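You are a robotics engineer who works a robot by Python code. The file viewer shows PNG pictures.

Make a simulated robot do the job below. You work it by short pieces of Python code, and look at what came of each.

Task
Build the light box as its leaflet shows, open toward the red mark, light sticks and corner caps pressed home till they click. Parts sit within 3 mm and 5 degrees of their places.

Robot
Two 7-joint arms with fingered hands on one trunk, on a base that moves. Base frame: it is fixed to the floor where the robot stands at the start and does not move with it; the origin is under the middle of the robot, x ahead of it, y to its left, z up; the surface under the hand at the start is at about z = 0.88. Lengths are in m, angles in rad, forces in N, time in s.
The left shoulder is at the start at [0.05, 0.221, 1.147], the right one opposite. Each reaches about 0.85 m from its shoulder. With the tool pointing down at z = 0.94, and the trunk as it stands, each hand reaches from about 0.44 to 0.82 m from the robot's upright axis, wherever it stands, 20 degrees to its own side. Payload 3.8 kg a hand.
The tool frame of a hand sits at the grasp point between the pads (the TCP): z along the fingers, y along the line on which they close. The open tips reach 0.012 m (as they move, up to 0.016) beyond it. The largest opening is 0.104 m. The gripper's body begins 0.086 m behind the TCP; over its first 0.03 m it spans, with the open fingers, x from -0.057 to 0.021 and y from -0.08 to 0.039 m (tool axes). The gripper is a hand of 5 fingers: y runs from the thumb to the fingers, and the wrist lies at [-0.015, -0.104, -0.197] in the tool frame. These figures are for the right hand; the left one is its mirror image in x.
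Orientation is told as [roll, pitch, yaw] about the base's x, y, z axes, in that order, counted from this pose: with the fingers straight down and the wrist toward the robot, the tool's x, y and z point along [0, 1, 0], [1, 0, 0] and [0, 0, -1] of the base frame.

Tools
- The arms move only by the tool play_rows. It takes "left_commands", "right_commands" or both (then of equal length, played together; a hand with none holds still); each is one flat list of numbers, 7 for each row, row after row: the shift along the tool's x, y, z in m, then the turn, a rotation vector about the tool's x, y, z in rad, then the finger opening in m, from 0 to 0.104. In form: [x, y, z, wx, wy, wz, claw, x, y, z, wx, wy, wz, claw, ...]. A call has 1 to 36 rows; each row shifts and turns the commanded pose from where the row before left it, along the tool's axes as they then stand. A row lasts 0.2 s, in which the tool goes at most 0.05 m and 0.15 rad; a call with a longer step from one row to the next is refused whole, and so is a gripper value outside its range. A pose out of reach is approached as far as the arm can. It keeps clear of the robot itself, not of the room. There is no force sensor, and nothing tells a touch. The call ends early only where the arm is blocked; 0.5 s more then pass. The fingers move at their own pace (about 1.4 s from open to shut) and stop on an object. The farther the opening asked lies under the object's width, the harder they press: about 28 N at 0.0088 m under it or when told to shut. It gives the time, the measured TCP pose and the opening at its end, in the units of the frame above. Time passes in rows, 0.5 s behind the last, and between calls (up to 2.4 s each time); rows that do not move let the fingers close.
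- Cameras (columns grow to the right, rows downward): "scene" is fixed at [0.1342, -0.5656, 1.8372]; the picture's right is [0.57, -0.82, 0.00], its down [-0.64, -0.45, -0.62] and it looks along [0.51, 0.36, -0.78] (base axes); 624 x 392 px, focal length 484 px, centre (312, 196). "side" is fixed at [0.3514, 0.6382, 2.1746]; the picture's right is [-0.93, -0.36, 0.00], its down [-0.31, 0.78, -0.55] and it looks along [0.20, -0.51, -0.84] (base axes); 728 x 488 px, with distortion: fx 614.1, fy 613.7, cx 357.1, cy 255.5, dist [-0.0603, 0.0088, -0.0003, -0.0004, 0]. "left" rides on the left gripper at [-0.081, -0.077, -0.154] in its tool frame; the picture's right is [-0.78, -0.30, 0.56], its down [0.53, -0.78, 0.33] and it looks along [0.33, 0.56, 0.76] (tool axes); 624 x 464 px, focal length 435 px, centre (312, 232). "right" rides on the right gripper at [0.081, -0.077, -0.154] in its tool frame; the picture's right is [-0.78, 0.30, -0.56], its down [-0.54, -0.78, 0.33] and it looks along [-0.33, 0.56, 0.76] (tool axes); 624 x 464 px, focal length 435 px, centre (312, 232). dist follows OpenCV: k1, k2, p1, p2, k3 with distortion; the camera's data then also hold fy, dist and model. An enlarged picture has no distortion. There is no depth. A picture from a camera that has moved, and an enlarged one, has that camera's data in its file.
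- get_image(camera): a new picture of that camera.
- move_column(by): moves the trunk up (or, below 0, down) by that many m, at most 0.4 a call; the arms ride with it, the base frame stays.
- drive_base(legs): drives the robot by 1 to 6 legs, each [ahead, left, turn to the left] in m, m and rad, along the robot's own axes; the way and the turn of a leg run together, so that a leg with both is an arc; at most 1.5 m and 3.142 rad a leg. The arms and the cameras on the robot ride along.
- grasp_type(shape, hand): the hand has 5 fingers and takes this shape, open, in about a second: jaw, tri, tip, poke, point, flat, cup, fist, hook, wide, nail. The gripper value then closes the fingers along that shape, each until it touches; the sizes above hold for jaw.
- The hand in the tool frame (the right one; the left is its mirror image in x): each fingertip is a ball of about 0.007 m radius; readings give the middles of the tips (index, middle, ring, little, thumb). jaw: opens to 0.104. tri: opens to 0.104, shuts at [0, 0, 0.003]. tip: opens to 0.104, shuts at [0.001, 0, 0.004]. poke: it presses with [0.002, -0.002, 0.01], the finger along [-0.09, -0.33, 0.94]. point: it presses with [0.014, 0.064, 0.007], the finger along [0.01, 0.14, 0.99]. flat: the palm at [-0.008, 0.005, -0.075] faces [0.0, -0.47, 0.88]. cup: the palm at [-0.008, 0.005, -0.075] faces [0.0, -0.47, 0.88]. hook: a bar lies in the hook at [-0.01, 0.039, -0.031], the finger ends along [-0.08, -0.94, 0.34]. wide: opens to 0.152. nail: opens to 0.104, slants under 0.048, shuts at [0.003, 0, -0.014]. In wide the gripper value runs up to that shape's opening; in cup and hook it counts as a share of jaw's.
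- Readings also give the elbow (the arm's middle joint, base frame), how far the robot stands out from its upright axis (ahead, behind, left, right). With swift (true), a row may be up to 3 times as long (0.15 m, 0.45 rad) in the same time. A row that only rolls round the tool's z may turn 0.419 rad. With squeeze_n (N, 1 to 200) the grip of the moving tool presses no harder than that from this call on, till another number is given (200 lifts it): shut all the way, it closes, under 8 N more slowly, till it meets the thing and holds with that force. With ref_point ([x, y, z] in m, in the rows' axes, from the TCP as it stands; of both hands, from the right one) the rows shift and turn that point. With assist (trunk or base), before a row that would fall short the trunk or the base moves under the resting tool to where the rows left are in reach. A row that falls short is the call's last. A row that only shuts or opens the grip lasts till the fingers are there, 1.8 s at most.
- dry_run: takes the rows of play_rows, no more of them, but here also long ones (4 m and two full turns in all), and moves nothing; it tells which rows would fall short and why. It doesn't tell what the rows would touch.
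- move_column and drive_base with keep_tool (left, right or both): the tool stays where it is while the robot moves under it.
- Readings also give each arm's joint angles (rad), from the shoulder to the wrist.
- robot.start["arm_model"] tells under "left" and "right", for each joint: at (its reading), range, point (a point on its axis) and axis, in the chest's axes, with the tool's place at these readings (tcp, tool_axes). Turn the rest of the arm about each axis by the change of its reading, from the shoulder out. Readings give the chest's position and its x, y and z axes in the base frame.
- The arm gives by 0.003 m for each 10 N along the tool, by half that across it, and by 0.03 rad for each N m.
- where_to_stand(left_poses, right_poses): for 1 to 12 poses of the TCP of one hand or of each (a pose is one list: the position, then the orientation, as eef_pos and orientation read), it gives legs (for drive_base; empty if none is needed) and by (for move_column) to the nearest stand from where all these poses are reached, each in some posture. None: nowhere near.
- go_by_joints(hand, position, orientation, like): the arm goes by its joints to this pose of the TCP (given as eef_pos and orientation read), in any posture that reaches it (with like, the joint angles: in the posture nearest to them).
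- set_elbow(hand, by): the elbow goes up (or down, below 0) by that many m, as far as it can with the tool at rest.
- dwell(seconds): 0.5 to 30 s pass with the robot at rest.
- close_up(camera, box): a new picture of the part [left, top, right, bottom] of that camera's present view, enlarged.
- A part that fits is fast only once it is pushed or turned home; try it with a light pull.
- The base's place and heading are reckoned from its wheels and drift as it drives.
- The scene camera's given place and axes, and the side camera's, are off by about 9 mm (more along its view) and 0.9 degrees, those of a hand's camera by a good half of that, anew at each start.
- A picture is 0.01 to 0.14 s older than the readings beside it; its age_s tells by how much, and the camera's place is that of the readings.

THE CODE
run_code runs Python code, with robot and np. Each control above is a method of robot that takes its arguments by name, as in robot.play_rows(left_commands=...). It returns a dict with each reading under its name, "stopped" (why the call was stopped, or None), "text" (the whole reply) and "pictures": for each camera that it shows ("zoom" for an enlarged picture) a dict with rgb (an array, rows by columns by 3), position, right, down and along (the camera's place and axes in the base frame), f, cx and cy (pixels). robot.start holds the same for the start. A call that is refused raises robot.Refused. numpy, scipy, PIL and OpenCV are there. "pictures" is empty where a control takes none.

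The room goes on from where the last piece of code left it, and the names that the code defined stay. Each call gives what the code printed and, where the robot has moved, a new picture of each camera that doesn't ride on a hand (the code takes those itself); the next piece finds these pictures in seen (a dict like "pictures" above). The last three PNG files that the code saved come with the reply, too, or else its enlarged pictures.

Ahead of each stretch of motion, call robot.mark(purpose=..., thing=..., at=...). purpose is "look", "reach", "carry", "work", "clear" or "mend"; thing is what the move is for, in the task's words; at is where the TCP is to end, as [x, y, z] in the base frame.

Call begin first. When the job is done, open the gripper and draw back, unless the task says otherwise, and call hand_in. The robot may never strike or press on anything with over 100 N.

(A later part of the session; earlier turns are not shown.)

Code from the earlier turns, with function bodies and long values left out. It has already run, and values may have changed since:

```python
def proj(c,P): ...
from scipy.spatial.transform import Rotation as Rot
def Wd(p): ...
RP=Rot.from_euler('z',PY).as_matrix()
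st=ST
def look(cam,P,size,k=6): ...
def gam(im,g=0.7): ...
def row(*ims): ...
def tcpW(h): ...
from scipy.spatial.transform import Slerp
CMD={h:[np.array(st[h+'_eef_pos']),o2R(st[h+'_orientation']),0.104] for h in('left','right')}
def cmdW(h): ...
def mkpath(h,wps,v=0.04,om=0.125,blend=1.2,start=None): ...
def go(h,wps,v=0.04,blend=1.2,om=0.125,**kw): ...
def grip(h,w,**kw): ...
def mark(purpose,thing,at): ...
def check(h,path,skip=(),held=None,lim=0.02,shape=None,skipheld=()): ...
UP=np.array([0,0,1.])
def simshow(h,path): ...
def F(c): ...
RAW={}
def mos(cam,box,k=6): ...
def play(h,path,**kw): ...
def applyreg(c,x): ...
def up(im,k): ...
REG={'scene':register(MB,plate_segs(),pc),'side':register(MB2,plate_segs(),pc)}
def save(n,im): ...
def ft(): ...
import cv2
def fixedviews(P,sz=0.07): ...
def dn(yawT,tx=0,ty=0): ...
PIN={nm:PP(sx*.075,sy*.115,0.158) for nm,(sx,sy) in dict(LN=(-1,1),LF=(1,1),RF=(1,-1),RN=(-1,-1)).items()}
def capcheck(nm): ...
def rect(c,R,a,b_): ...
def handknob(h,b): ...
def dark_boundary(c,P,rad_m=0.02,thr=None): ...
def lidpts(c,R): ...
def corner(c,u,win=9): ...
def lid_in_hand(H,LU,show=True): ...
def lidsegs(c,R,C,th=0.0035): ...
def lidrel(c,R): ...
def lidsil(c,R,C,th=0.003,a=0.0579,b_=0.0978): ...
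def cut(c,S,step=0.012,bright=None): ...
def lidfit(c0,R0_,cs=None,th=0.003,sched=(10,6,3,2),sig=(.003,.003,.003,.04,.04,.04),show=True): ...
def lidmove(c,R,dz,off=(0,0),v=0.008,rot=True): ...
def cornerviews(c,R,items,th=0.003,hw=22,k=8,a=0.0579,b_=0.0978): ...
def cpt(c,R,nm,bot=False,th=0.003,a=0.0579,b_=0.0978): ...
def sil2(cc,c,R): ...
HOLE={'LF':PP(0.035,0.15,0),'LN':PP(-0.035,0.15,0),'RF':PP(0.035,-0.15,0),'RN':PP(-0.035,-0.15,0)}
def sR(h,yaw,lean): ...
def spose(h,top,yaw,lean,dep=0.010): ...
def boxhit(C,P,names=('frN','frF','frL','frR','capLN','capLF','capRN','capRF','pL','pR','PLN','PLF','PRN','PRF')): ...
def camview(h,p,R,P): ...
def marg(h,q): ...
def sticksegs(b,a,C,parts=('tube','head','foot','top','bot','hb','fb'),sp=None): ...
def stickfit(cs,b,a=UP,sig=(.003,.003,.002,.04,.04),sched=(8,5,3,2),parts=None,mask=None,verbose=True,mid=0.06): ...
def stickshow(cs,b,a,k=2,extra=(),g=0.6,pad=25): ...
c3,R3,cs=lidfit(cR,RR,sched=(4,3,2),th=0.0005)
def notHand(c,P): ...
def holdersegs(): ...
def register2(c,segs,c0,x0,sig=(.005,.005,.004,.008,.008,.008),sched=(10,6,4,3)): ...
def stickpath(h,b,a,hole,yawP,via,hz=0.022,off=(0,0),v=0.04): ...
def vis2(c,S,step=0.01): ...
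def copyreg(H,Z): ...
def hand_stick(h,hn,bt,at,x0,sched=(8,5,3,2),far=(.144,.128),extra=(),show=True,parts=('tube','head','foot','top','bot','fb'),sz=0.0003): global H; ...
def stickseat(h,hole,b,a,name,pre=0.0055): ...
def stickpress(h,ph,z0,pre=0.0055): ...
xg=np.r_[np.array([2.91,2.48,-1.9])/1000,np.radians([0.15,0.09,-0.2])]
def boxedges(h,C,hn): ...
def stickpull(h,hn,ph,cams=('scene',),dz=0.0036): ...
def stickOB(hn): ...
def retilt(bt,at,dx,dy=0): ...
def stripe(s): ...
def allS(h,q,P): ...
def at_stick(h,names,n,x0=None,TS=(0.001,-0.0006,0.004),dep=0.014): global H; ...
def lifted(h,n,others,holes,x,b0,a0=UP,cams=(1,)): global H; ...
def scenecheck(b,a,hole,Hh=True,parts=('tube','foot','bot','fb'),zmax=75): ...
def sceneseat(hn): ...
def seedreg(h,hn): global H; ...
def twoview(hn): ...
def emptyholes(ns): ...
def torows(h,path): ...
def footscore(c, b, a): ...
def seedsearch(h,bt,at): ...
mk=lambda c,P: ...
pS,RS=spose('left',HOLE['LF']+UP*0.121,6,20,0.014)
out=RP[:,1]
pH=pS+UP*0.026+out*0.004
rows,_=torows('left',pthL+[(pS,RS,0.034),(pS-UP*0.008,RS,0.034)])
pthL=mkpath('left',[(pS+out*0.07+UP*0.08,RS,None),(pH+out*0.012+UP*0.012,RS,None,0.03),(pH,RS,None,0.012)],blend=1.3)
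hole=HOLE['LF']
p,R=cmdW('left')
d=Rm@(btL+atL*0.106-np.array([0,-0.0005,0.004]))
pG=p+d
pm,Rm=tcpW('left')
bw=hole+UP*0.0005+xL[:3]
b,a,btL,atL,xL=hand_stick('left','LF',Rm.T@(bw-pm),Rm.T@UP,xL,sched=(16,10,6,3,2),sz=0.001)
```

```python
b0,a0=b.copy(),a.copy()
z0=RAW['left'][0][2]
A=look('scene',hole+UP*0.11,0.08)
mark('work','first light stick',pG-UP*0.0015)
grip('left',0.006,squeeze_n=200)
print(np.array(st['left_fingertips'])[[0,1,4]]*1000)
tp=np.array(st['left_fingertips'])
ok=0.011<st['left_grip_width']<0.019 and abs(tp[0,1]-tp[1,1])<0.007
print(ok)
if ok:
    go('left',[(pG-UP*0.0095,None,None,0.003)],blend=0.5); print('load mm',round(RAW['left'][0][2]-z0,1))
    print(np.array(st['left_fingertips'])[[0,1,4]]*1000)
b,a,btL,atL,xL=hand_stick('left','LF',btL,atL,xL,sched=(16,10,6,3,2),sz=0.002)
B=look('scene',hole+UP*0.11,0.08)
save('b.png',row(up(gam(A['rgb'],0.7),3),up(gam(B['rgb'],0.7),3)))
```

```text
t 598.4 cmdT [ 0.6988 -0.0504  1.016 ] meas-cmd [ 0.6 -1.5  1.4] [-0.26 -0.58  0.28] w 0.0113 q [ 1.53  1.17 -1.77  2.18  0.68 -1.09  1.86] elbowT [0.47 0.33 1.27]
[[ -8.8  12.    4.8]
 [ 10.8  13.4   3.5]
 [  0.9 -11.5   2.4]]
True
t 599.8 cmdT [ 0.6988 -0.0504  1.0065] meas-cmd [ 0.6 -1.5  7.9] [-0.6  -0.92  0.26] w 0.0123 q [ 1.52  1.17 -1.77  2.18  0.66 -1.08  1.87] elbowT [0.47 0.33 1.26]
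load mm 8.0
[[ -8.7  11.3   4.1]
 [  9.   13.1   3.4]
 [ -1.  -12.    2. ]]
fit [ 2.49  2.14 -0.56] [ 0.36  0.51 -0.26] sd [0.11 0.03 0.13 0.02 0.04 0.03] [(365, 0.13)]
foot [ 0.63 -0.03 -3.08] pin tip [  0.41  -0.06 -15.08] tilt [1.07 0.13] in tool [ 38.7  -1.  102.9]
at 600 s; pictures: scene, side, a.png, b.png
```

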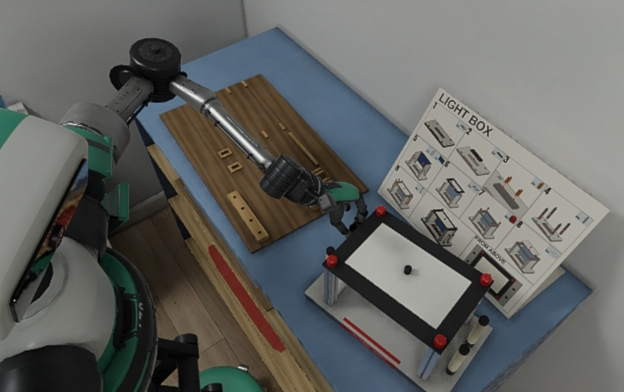

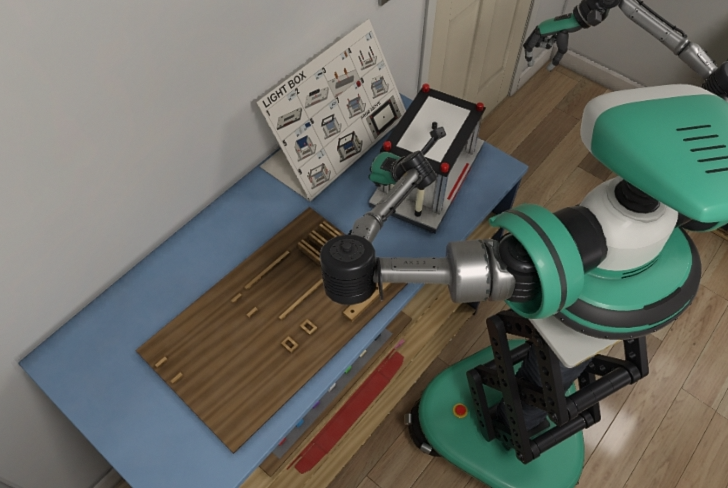

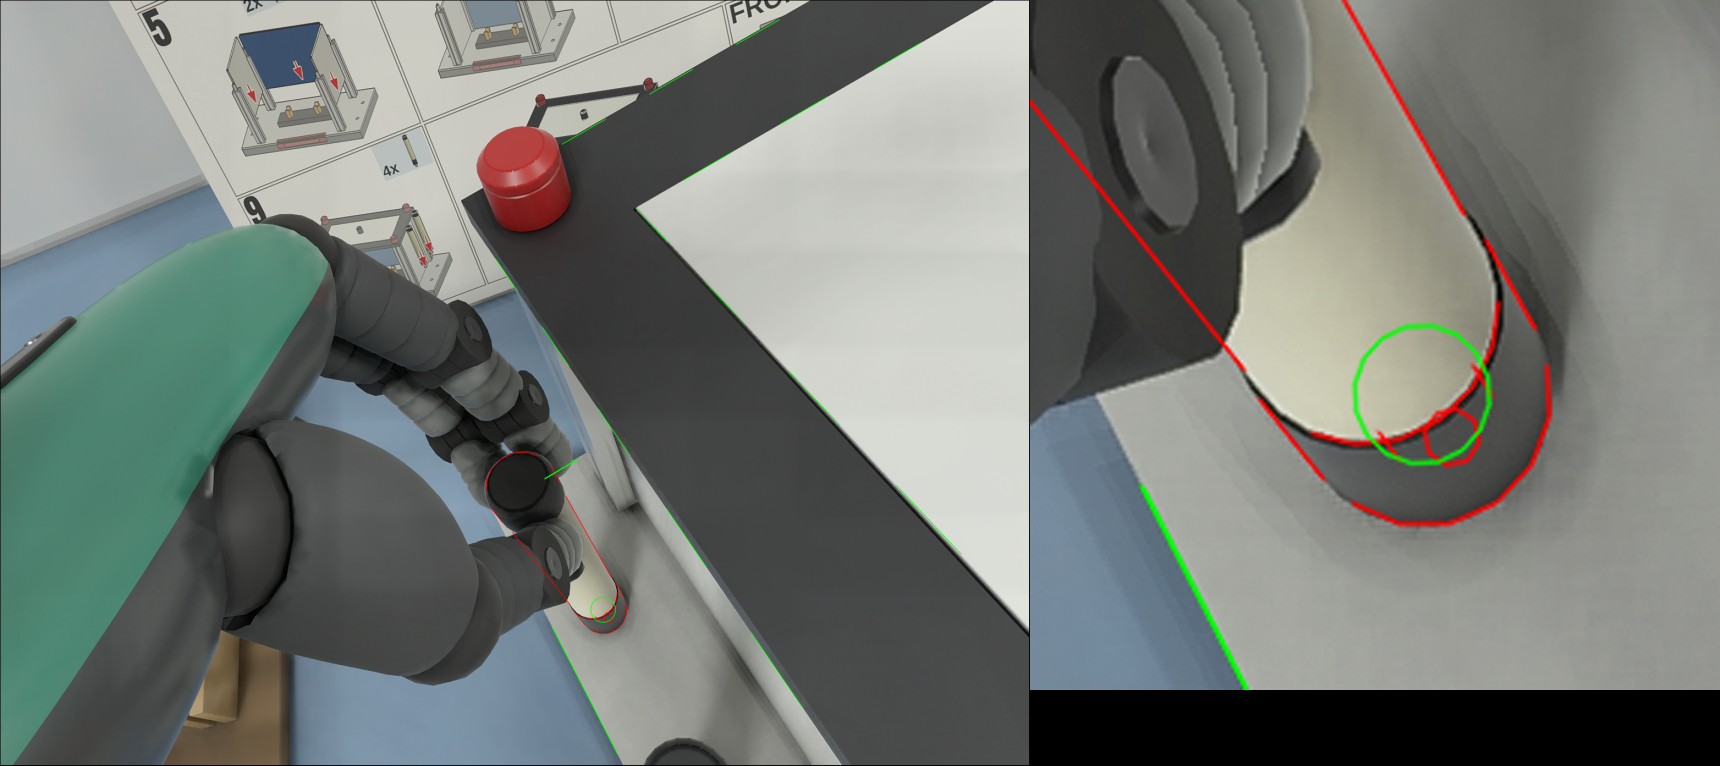

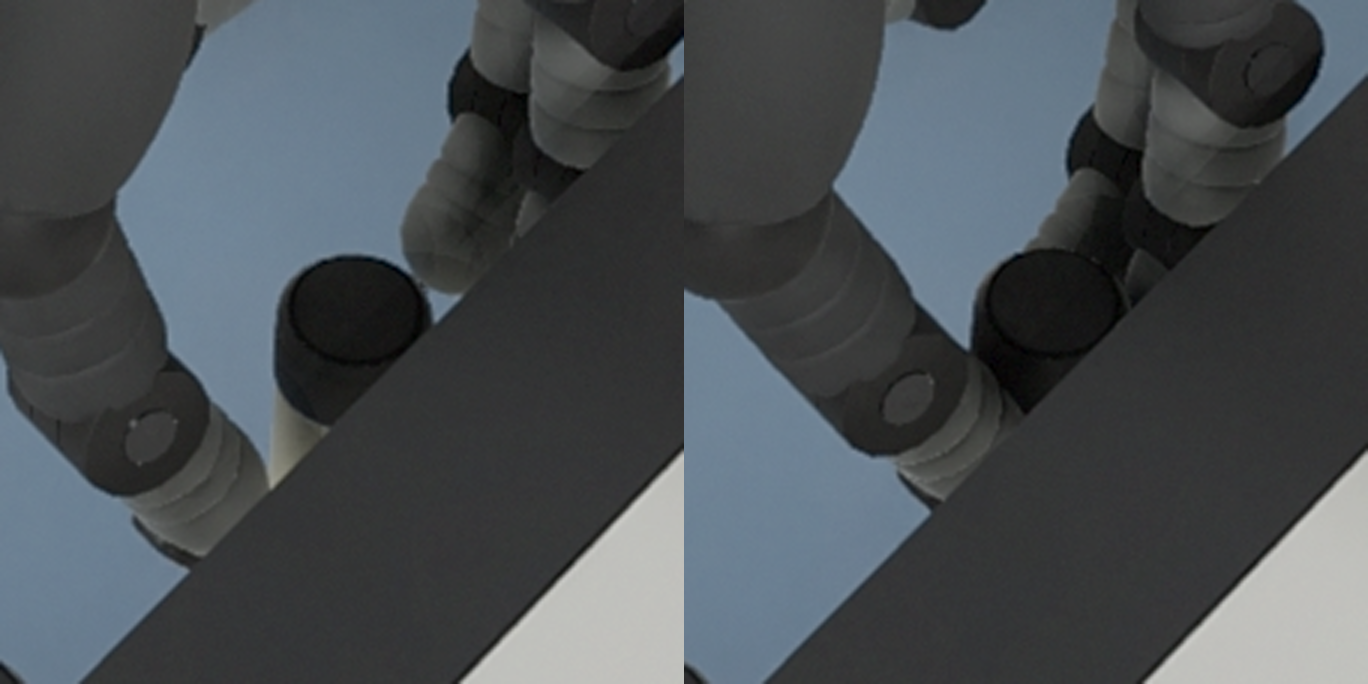

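```python
p,R=cmdW('left'); w=CMD['left'][2]
pa=pG-UP*0.0035-RP[:,0]*0.001
pb=pa+UP*0.032+out*0.006
pe=Wd([0.63,0.26,1.15])
Re=Slerp([0,1],Rot.from_matrix([R,dn(10)]))(0.6).as_matrix()
pth=mkpath('left',[(pb,R,0.032,0.015),(pb+UP*0.045+out*0.05,R,0.032,0.03),(pe,Re,0.032,0.04)],start=(pa,R,0.032),blend=1.0)
check('left',pth,lim=0.02); simshow('left',pth)
rows,_=torows('left',[(pa,R,0.032)]+pth); d=robot.dry_run(left_commands=rows); print(d['text'][:80])
if d['text'].startswith('every row'):
    mark('clear','first light stick',pe)
    play('left',[(p+(pa-p)*0.5,R,w),(pa,R,w),(pa,R,0.032)])
    if st['left_grip_width']>0.028: play('left',pth)
    save('b.png',row(twoview('LF'),twoview('LN')))
```

```text
14 rows; near: {'stLF': (5.8, 0), 'PLF': (12.9, 0), 'frL': (16.1, 0), 'frF': (16.2, 0), 'pL': (18.9, 0)}
sim: err 0.0 arm near {} end q [ 1.8   2.17 -1.47  2.35  1.36 -1.26  0.74] margins [1.17 0.4  0.8  0.09 1.5  0.75 1.15] elbow end [0.235 0.423 1.255]
every row is in reach
left fingertips at the last pose, as now bent (base frame)
t 601.7 cmdT [ 0.6978 -0.0507  1.0125] meas-cmd [1.  0.5 0.7] [-0.13 -0.33  0.35] w 0.0336 q [ 1.52  1.17 -1.77  2.18  0.67 -1.09  1.86] elbowT [0.47 0.33 1.26]
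t 605.4 cmdT [0.63 0.26 1.15] meas-cmd [-0.6  1.2 -0.1] [-0.1  -0.21  0.  ] w 0.0315 q [ 1.78  2.18 -1.44  2.35  1.38 -1.25  0.74] elbowT [0.21 0.42 1.25]
LF foot [ 0.1  -0.17 -0.12] tilt [0.14 0.54]
LN foot [ 0.15 -0.1  -0.17] tilt [-0.25  0.18]
at 605 s; pictures: scene, side, b.png
```

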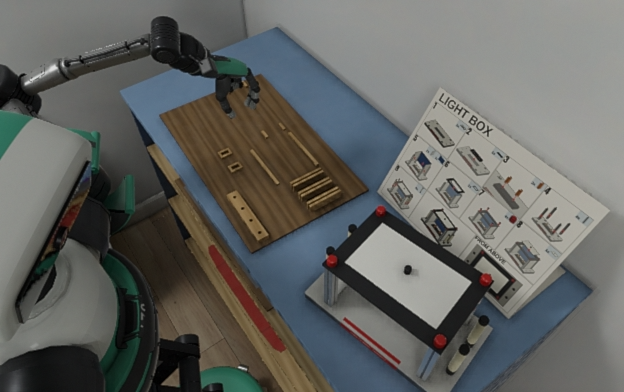

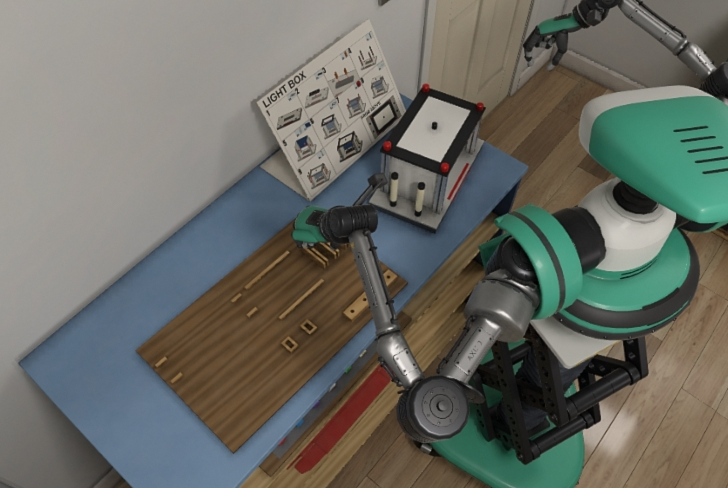

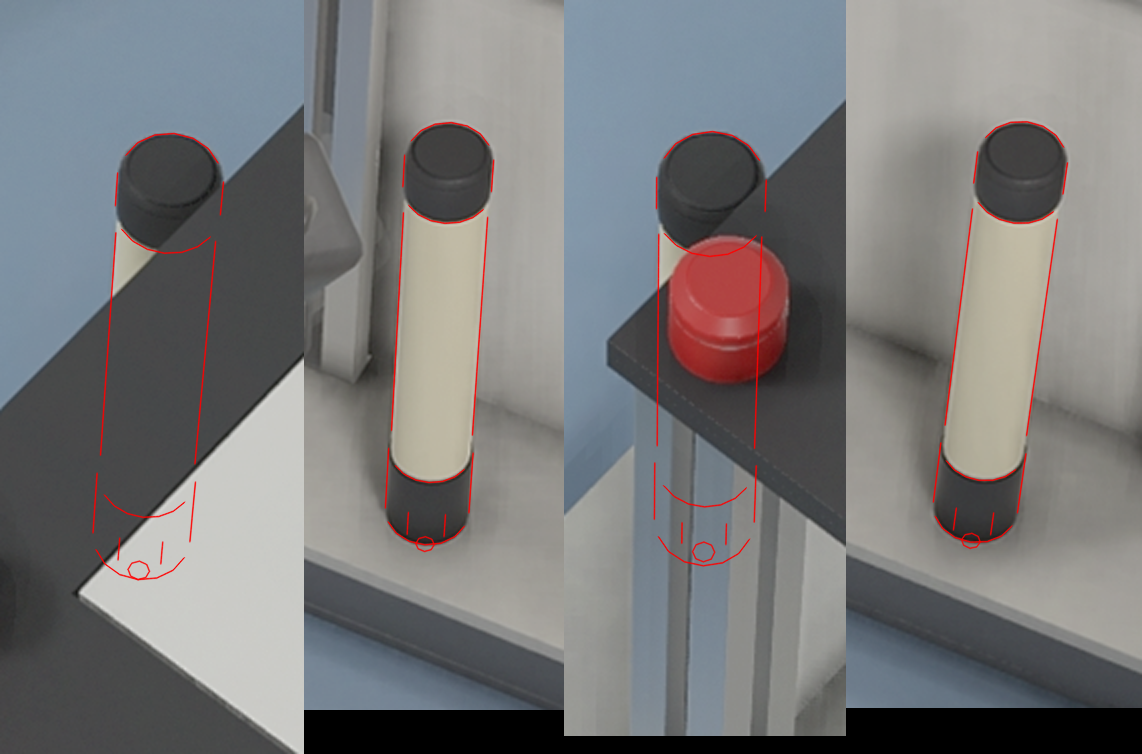

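```python
c1=mos('scene',[290,80,620,392],4); c2=mos('side',[240,10,540,250],4)
save('a.png',gam(c1['rgb'],0.8)); save('b.png',gam(c2['rgb'],0.8))
l=robot.get_image(camera='left')['pictures']['left']['rgb']; r=robot.get_image(camera='right')['pictures']['right']['rgb']
save('c.png',row(up(gam(l,0.8),1.5),up(gam(r,0.8),1.5)))
```

```text
at 605 s; pictures: a.png, b.png, c.png
```

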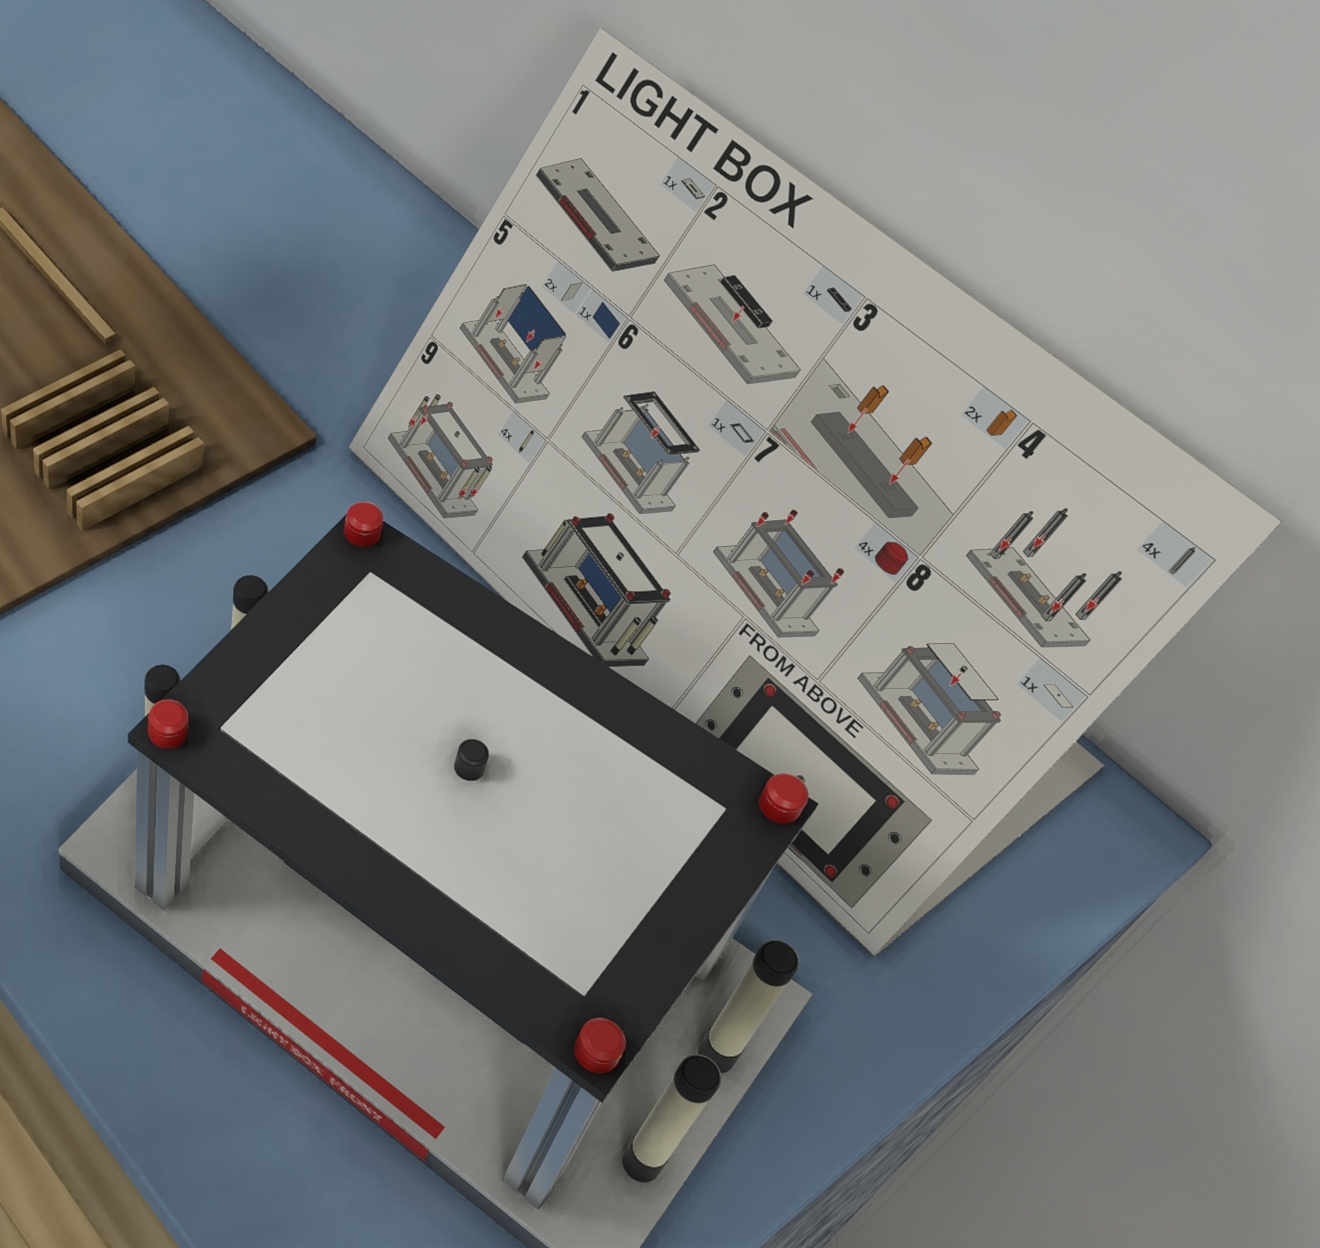

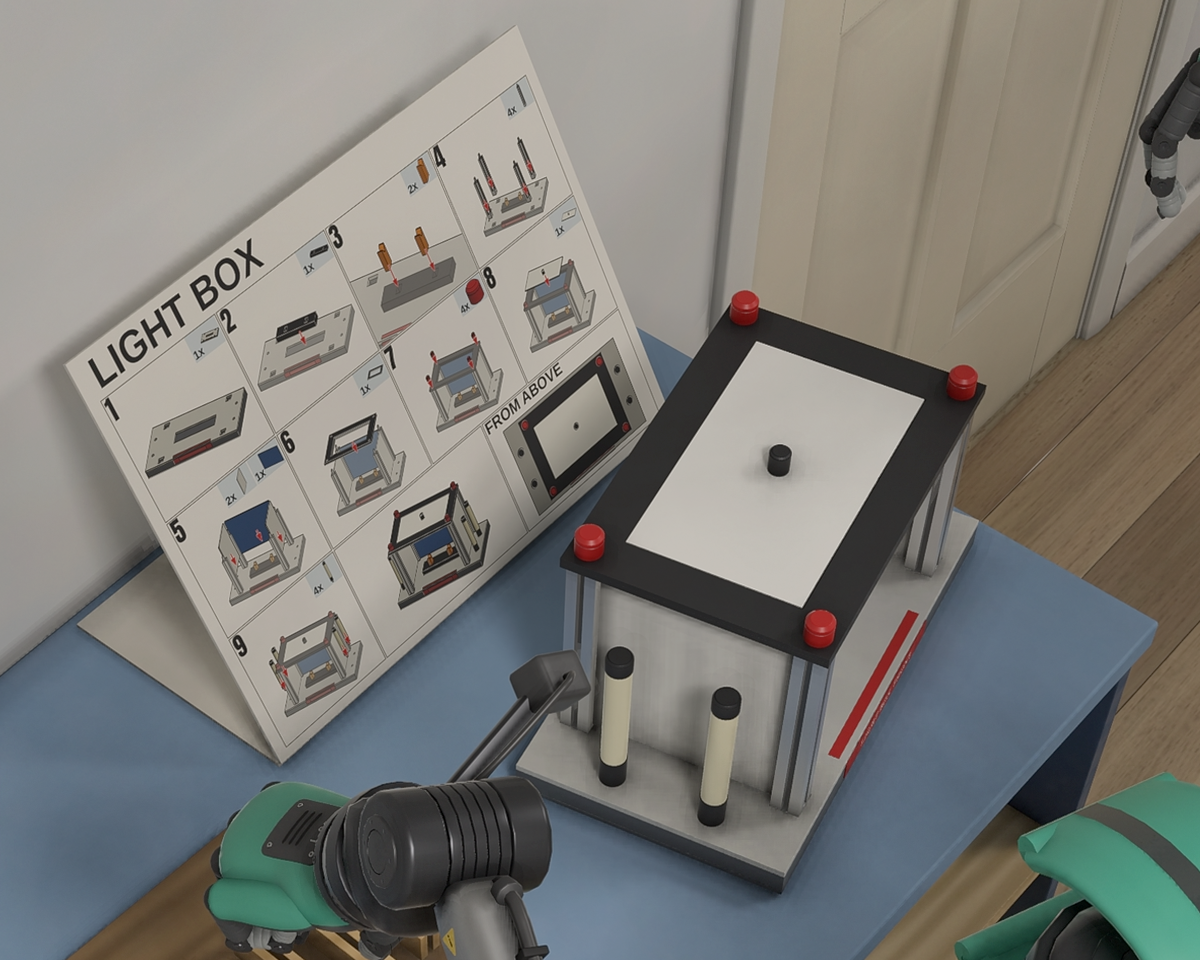

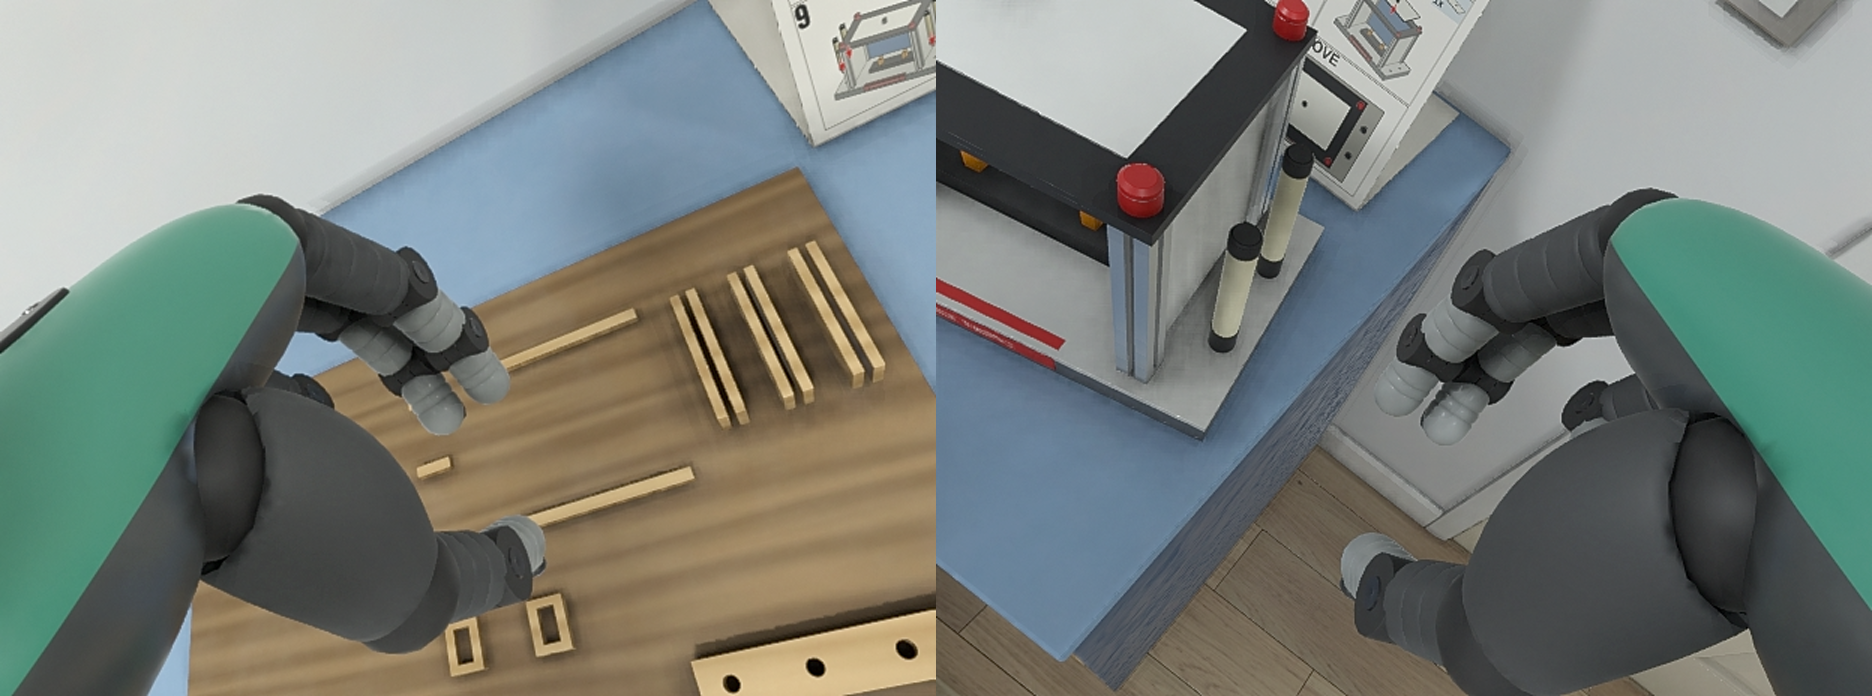

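```python
print(list(PIN))
ims=[capcheck(n) for n in PIN]
save('a.png',np.vstack([row(ims[0],ims[1]),row(ims[2],ims[3])]) if row(ims[0],ims[1]).shape==row(ims[2],ims[3]).shape else row(*ims))
cl,Rl,_cs=lidfit(c3,R3,show=False); lidrel(cl,Rl); lidrel(c3,R3)
_=sceneseat('RN'); _=sceneseat('RF')
save('b.png',gam(mos('right',[0,0,280,300],4)['rgb'],0.6))
print(st['left_grip_width'],st['right_grip_width'])
```

```text
['LN', 'LF', 'RF', 'RN']
LN cap [-0.   -0.2   0.59] [1.4 1.6]
LF cap [ 0.14 -0.13  0.38] [-0.6  1.2]
RF cap [-0.1  -0.26  0.53] [0.9 1. ]
RN cap [-0.14  0.08  0.49] [2.4 1. ]
fit [ 0.12  0.02 -0.23] [ 0.05 -0.04  0.03] sd [0.1  0.05 0.19 0.09 0.07 0.05] [(344, 0.14), (188, 0.45)]
lid rel. recess [ 0.59 -0.47  1.54] [0.13 1.34 0.14]
lid rel. recess [ 0.64 -0.24  0.13] [0.03 0.05 0.07]
RN foot [-0.   -0.01 -0.8 ] tilt [ 0.52 -0.4 ]
RF foot [-0.    0.01 -1.04] tilt [0.25 0.07]
0.0315 0.0328
at 605 s; pictures: a.png, b.png
```

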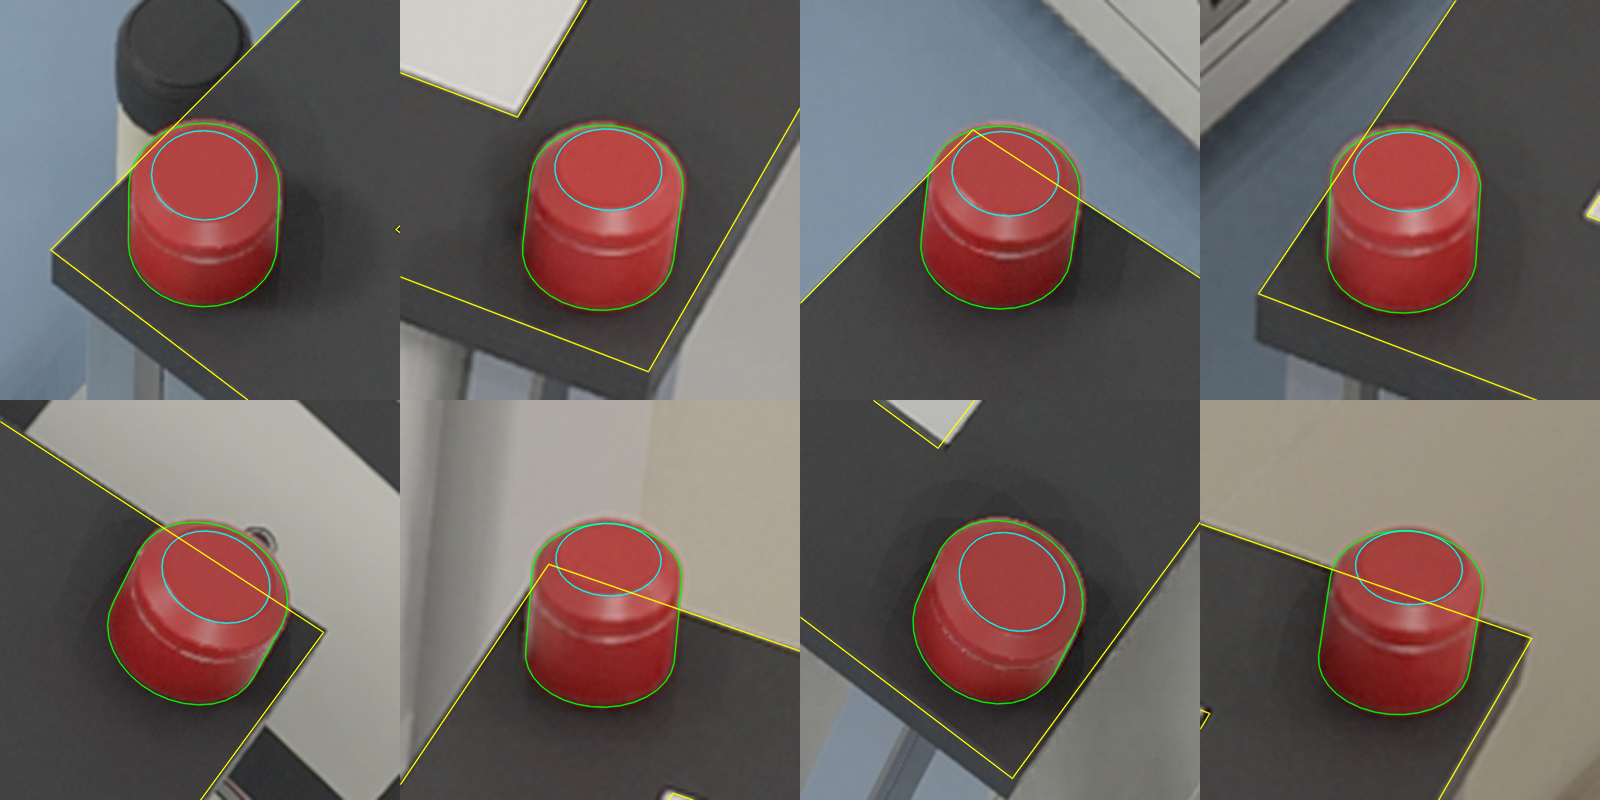

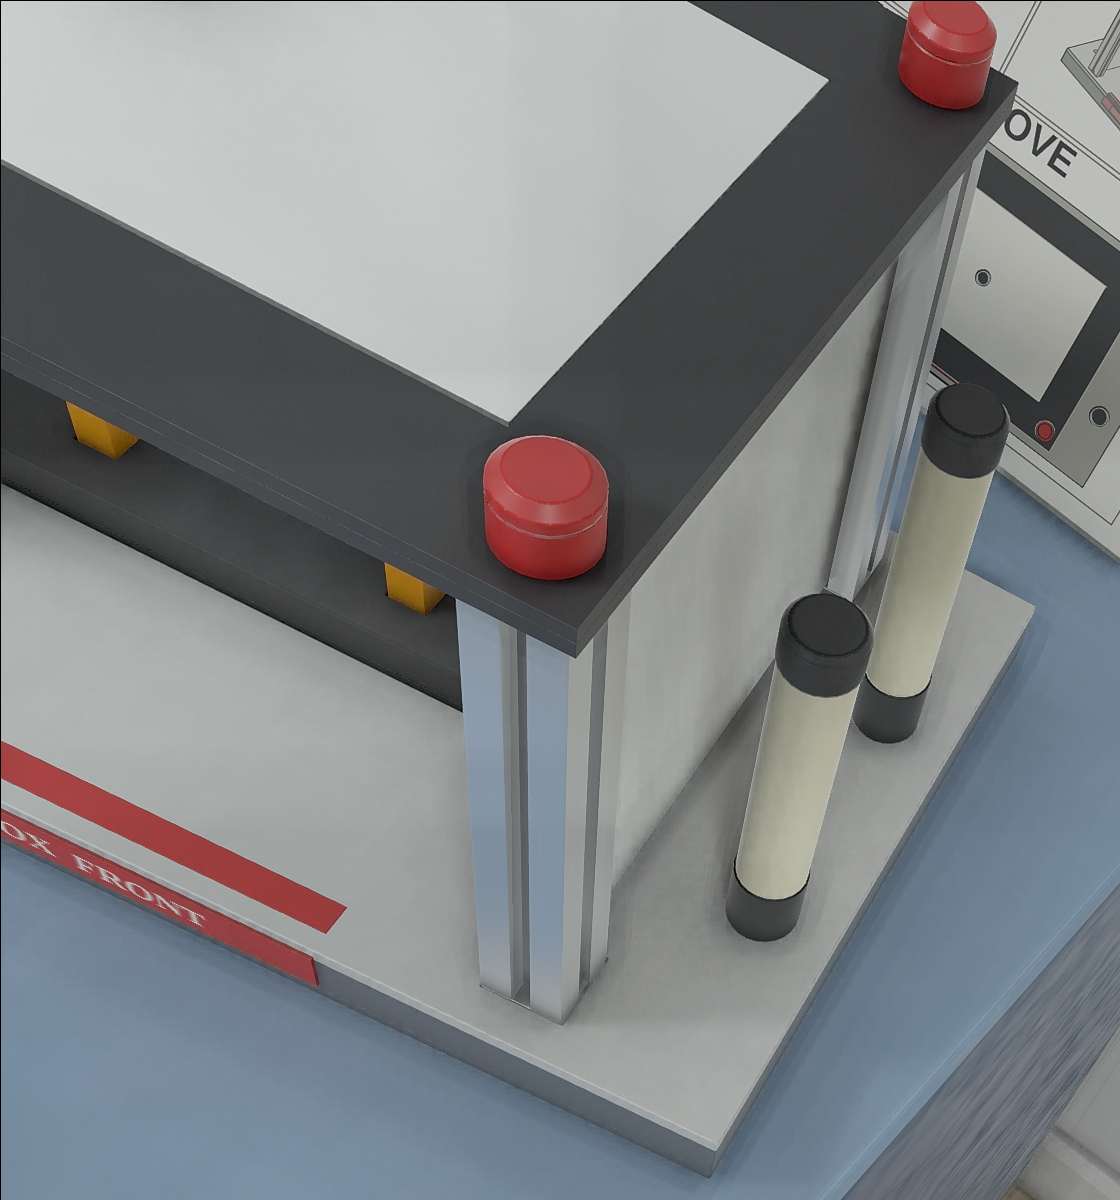

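```python
cs=fixedviews(c3,0.28)
for th in (0.0,0.0005,0.003):
    cl,Rl,_=lidfit(c3,R3,cs=cs,th=th,sched=(4,3,2),show=False); print(th,end=' '); lidrel(cl,Rl)
ims=[]
for cam in ('scene','side'):
    r_=[]
    for nm in ('NL','NR','FR','FL'):
        try: P=cpt(c3,R3,nm,a=.0576,b_=.0976)
        except Exception as e: print(e); continue
        c=look(cam,P,0.03); applyreg(c,REG[cam]); im=gam(c['rgb'],0.6); k_=400/im.shape[0]; im=cv2.resize(im,(400,400),interpolation=cv2.INTER_CUBIC)
        u=proj(F(c),P)[0]*np.array([400/c['rgb'].shape[1],k_]); cv2.circle(im,tuple(int(round(x)) for x in u),3,(255,0,0),1); r_.append(im)
    ims.append(np.hstack(r_))
save('a.png',np.vstack(ims))
```

```text
fit [-0.  0.  0.] [-0. -0. -0.] sd [0.05 0.06 0.09 0.05 0.06 0.04] [(347, 0.15), (210, 0.31)]
0.0 lid rel. recess [ 0.55 -0.09  0.06] [-0.12 -0.15  0.01]
fit [ 0. -0. -0.] [ 0. -0.  0.] sd [0.05 0.06 0.09 0.05 0.06 0.04] [(347, 0.18), (210, 0.41)]
0.0005 lid rel. recess [ 0.64 -0.24  0.13] [0.03 0.05 0.08]
fit [ 0.05  0.   -0.1 ] [ 0.01 -0.02  0.01] sd [0.11 0.05 0.2  0.1  0.07 0.05] [(344, 0.14), (186, 0.37)]
0.003 lid rel. recess [ 0.5  -0.5   1.71] [0.07 1.36 0.11]
at 605 s; pictures: a.png
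```

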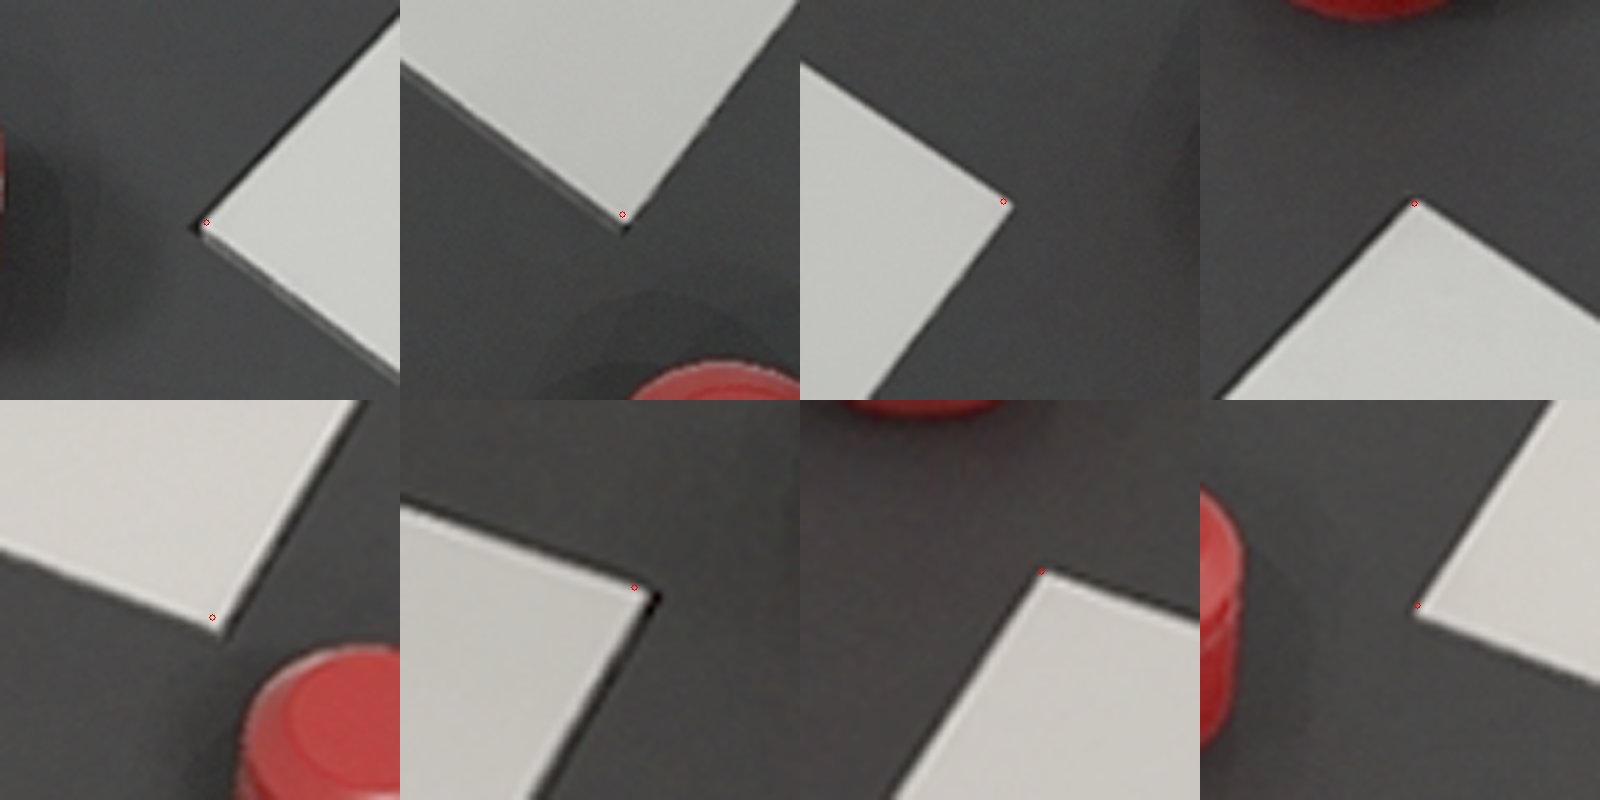

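Request:
hand_in()

```text
Handed in.
```

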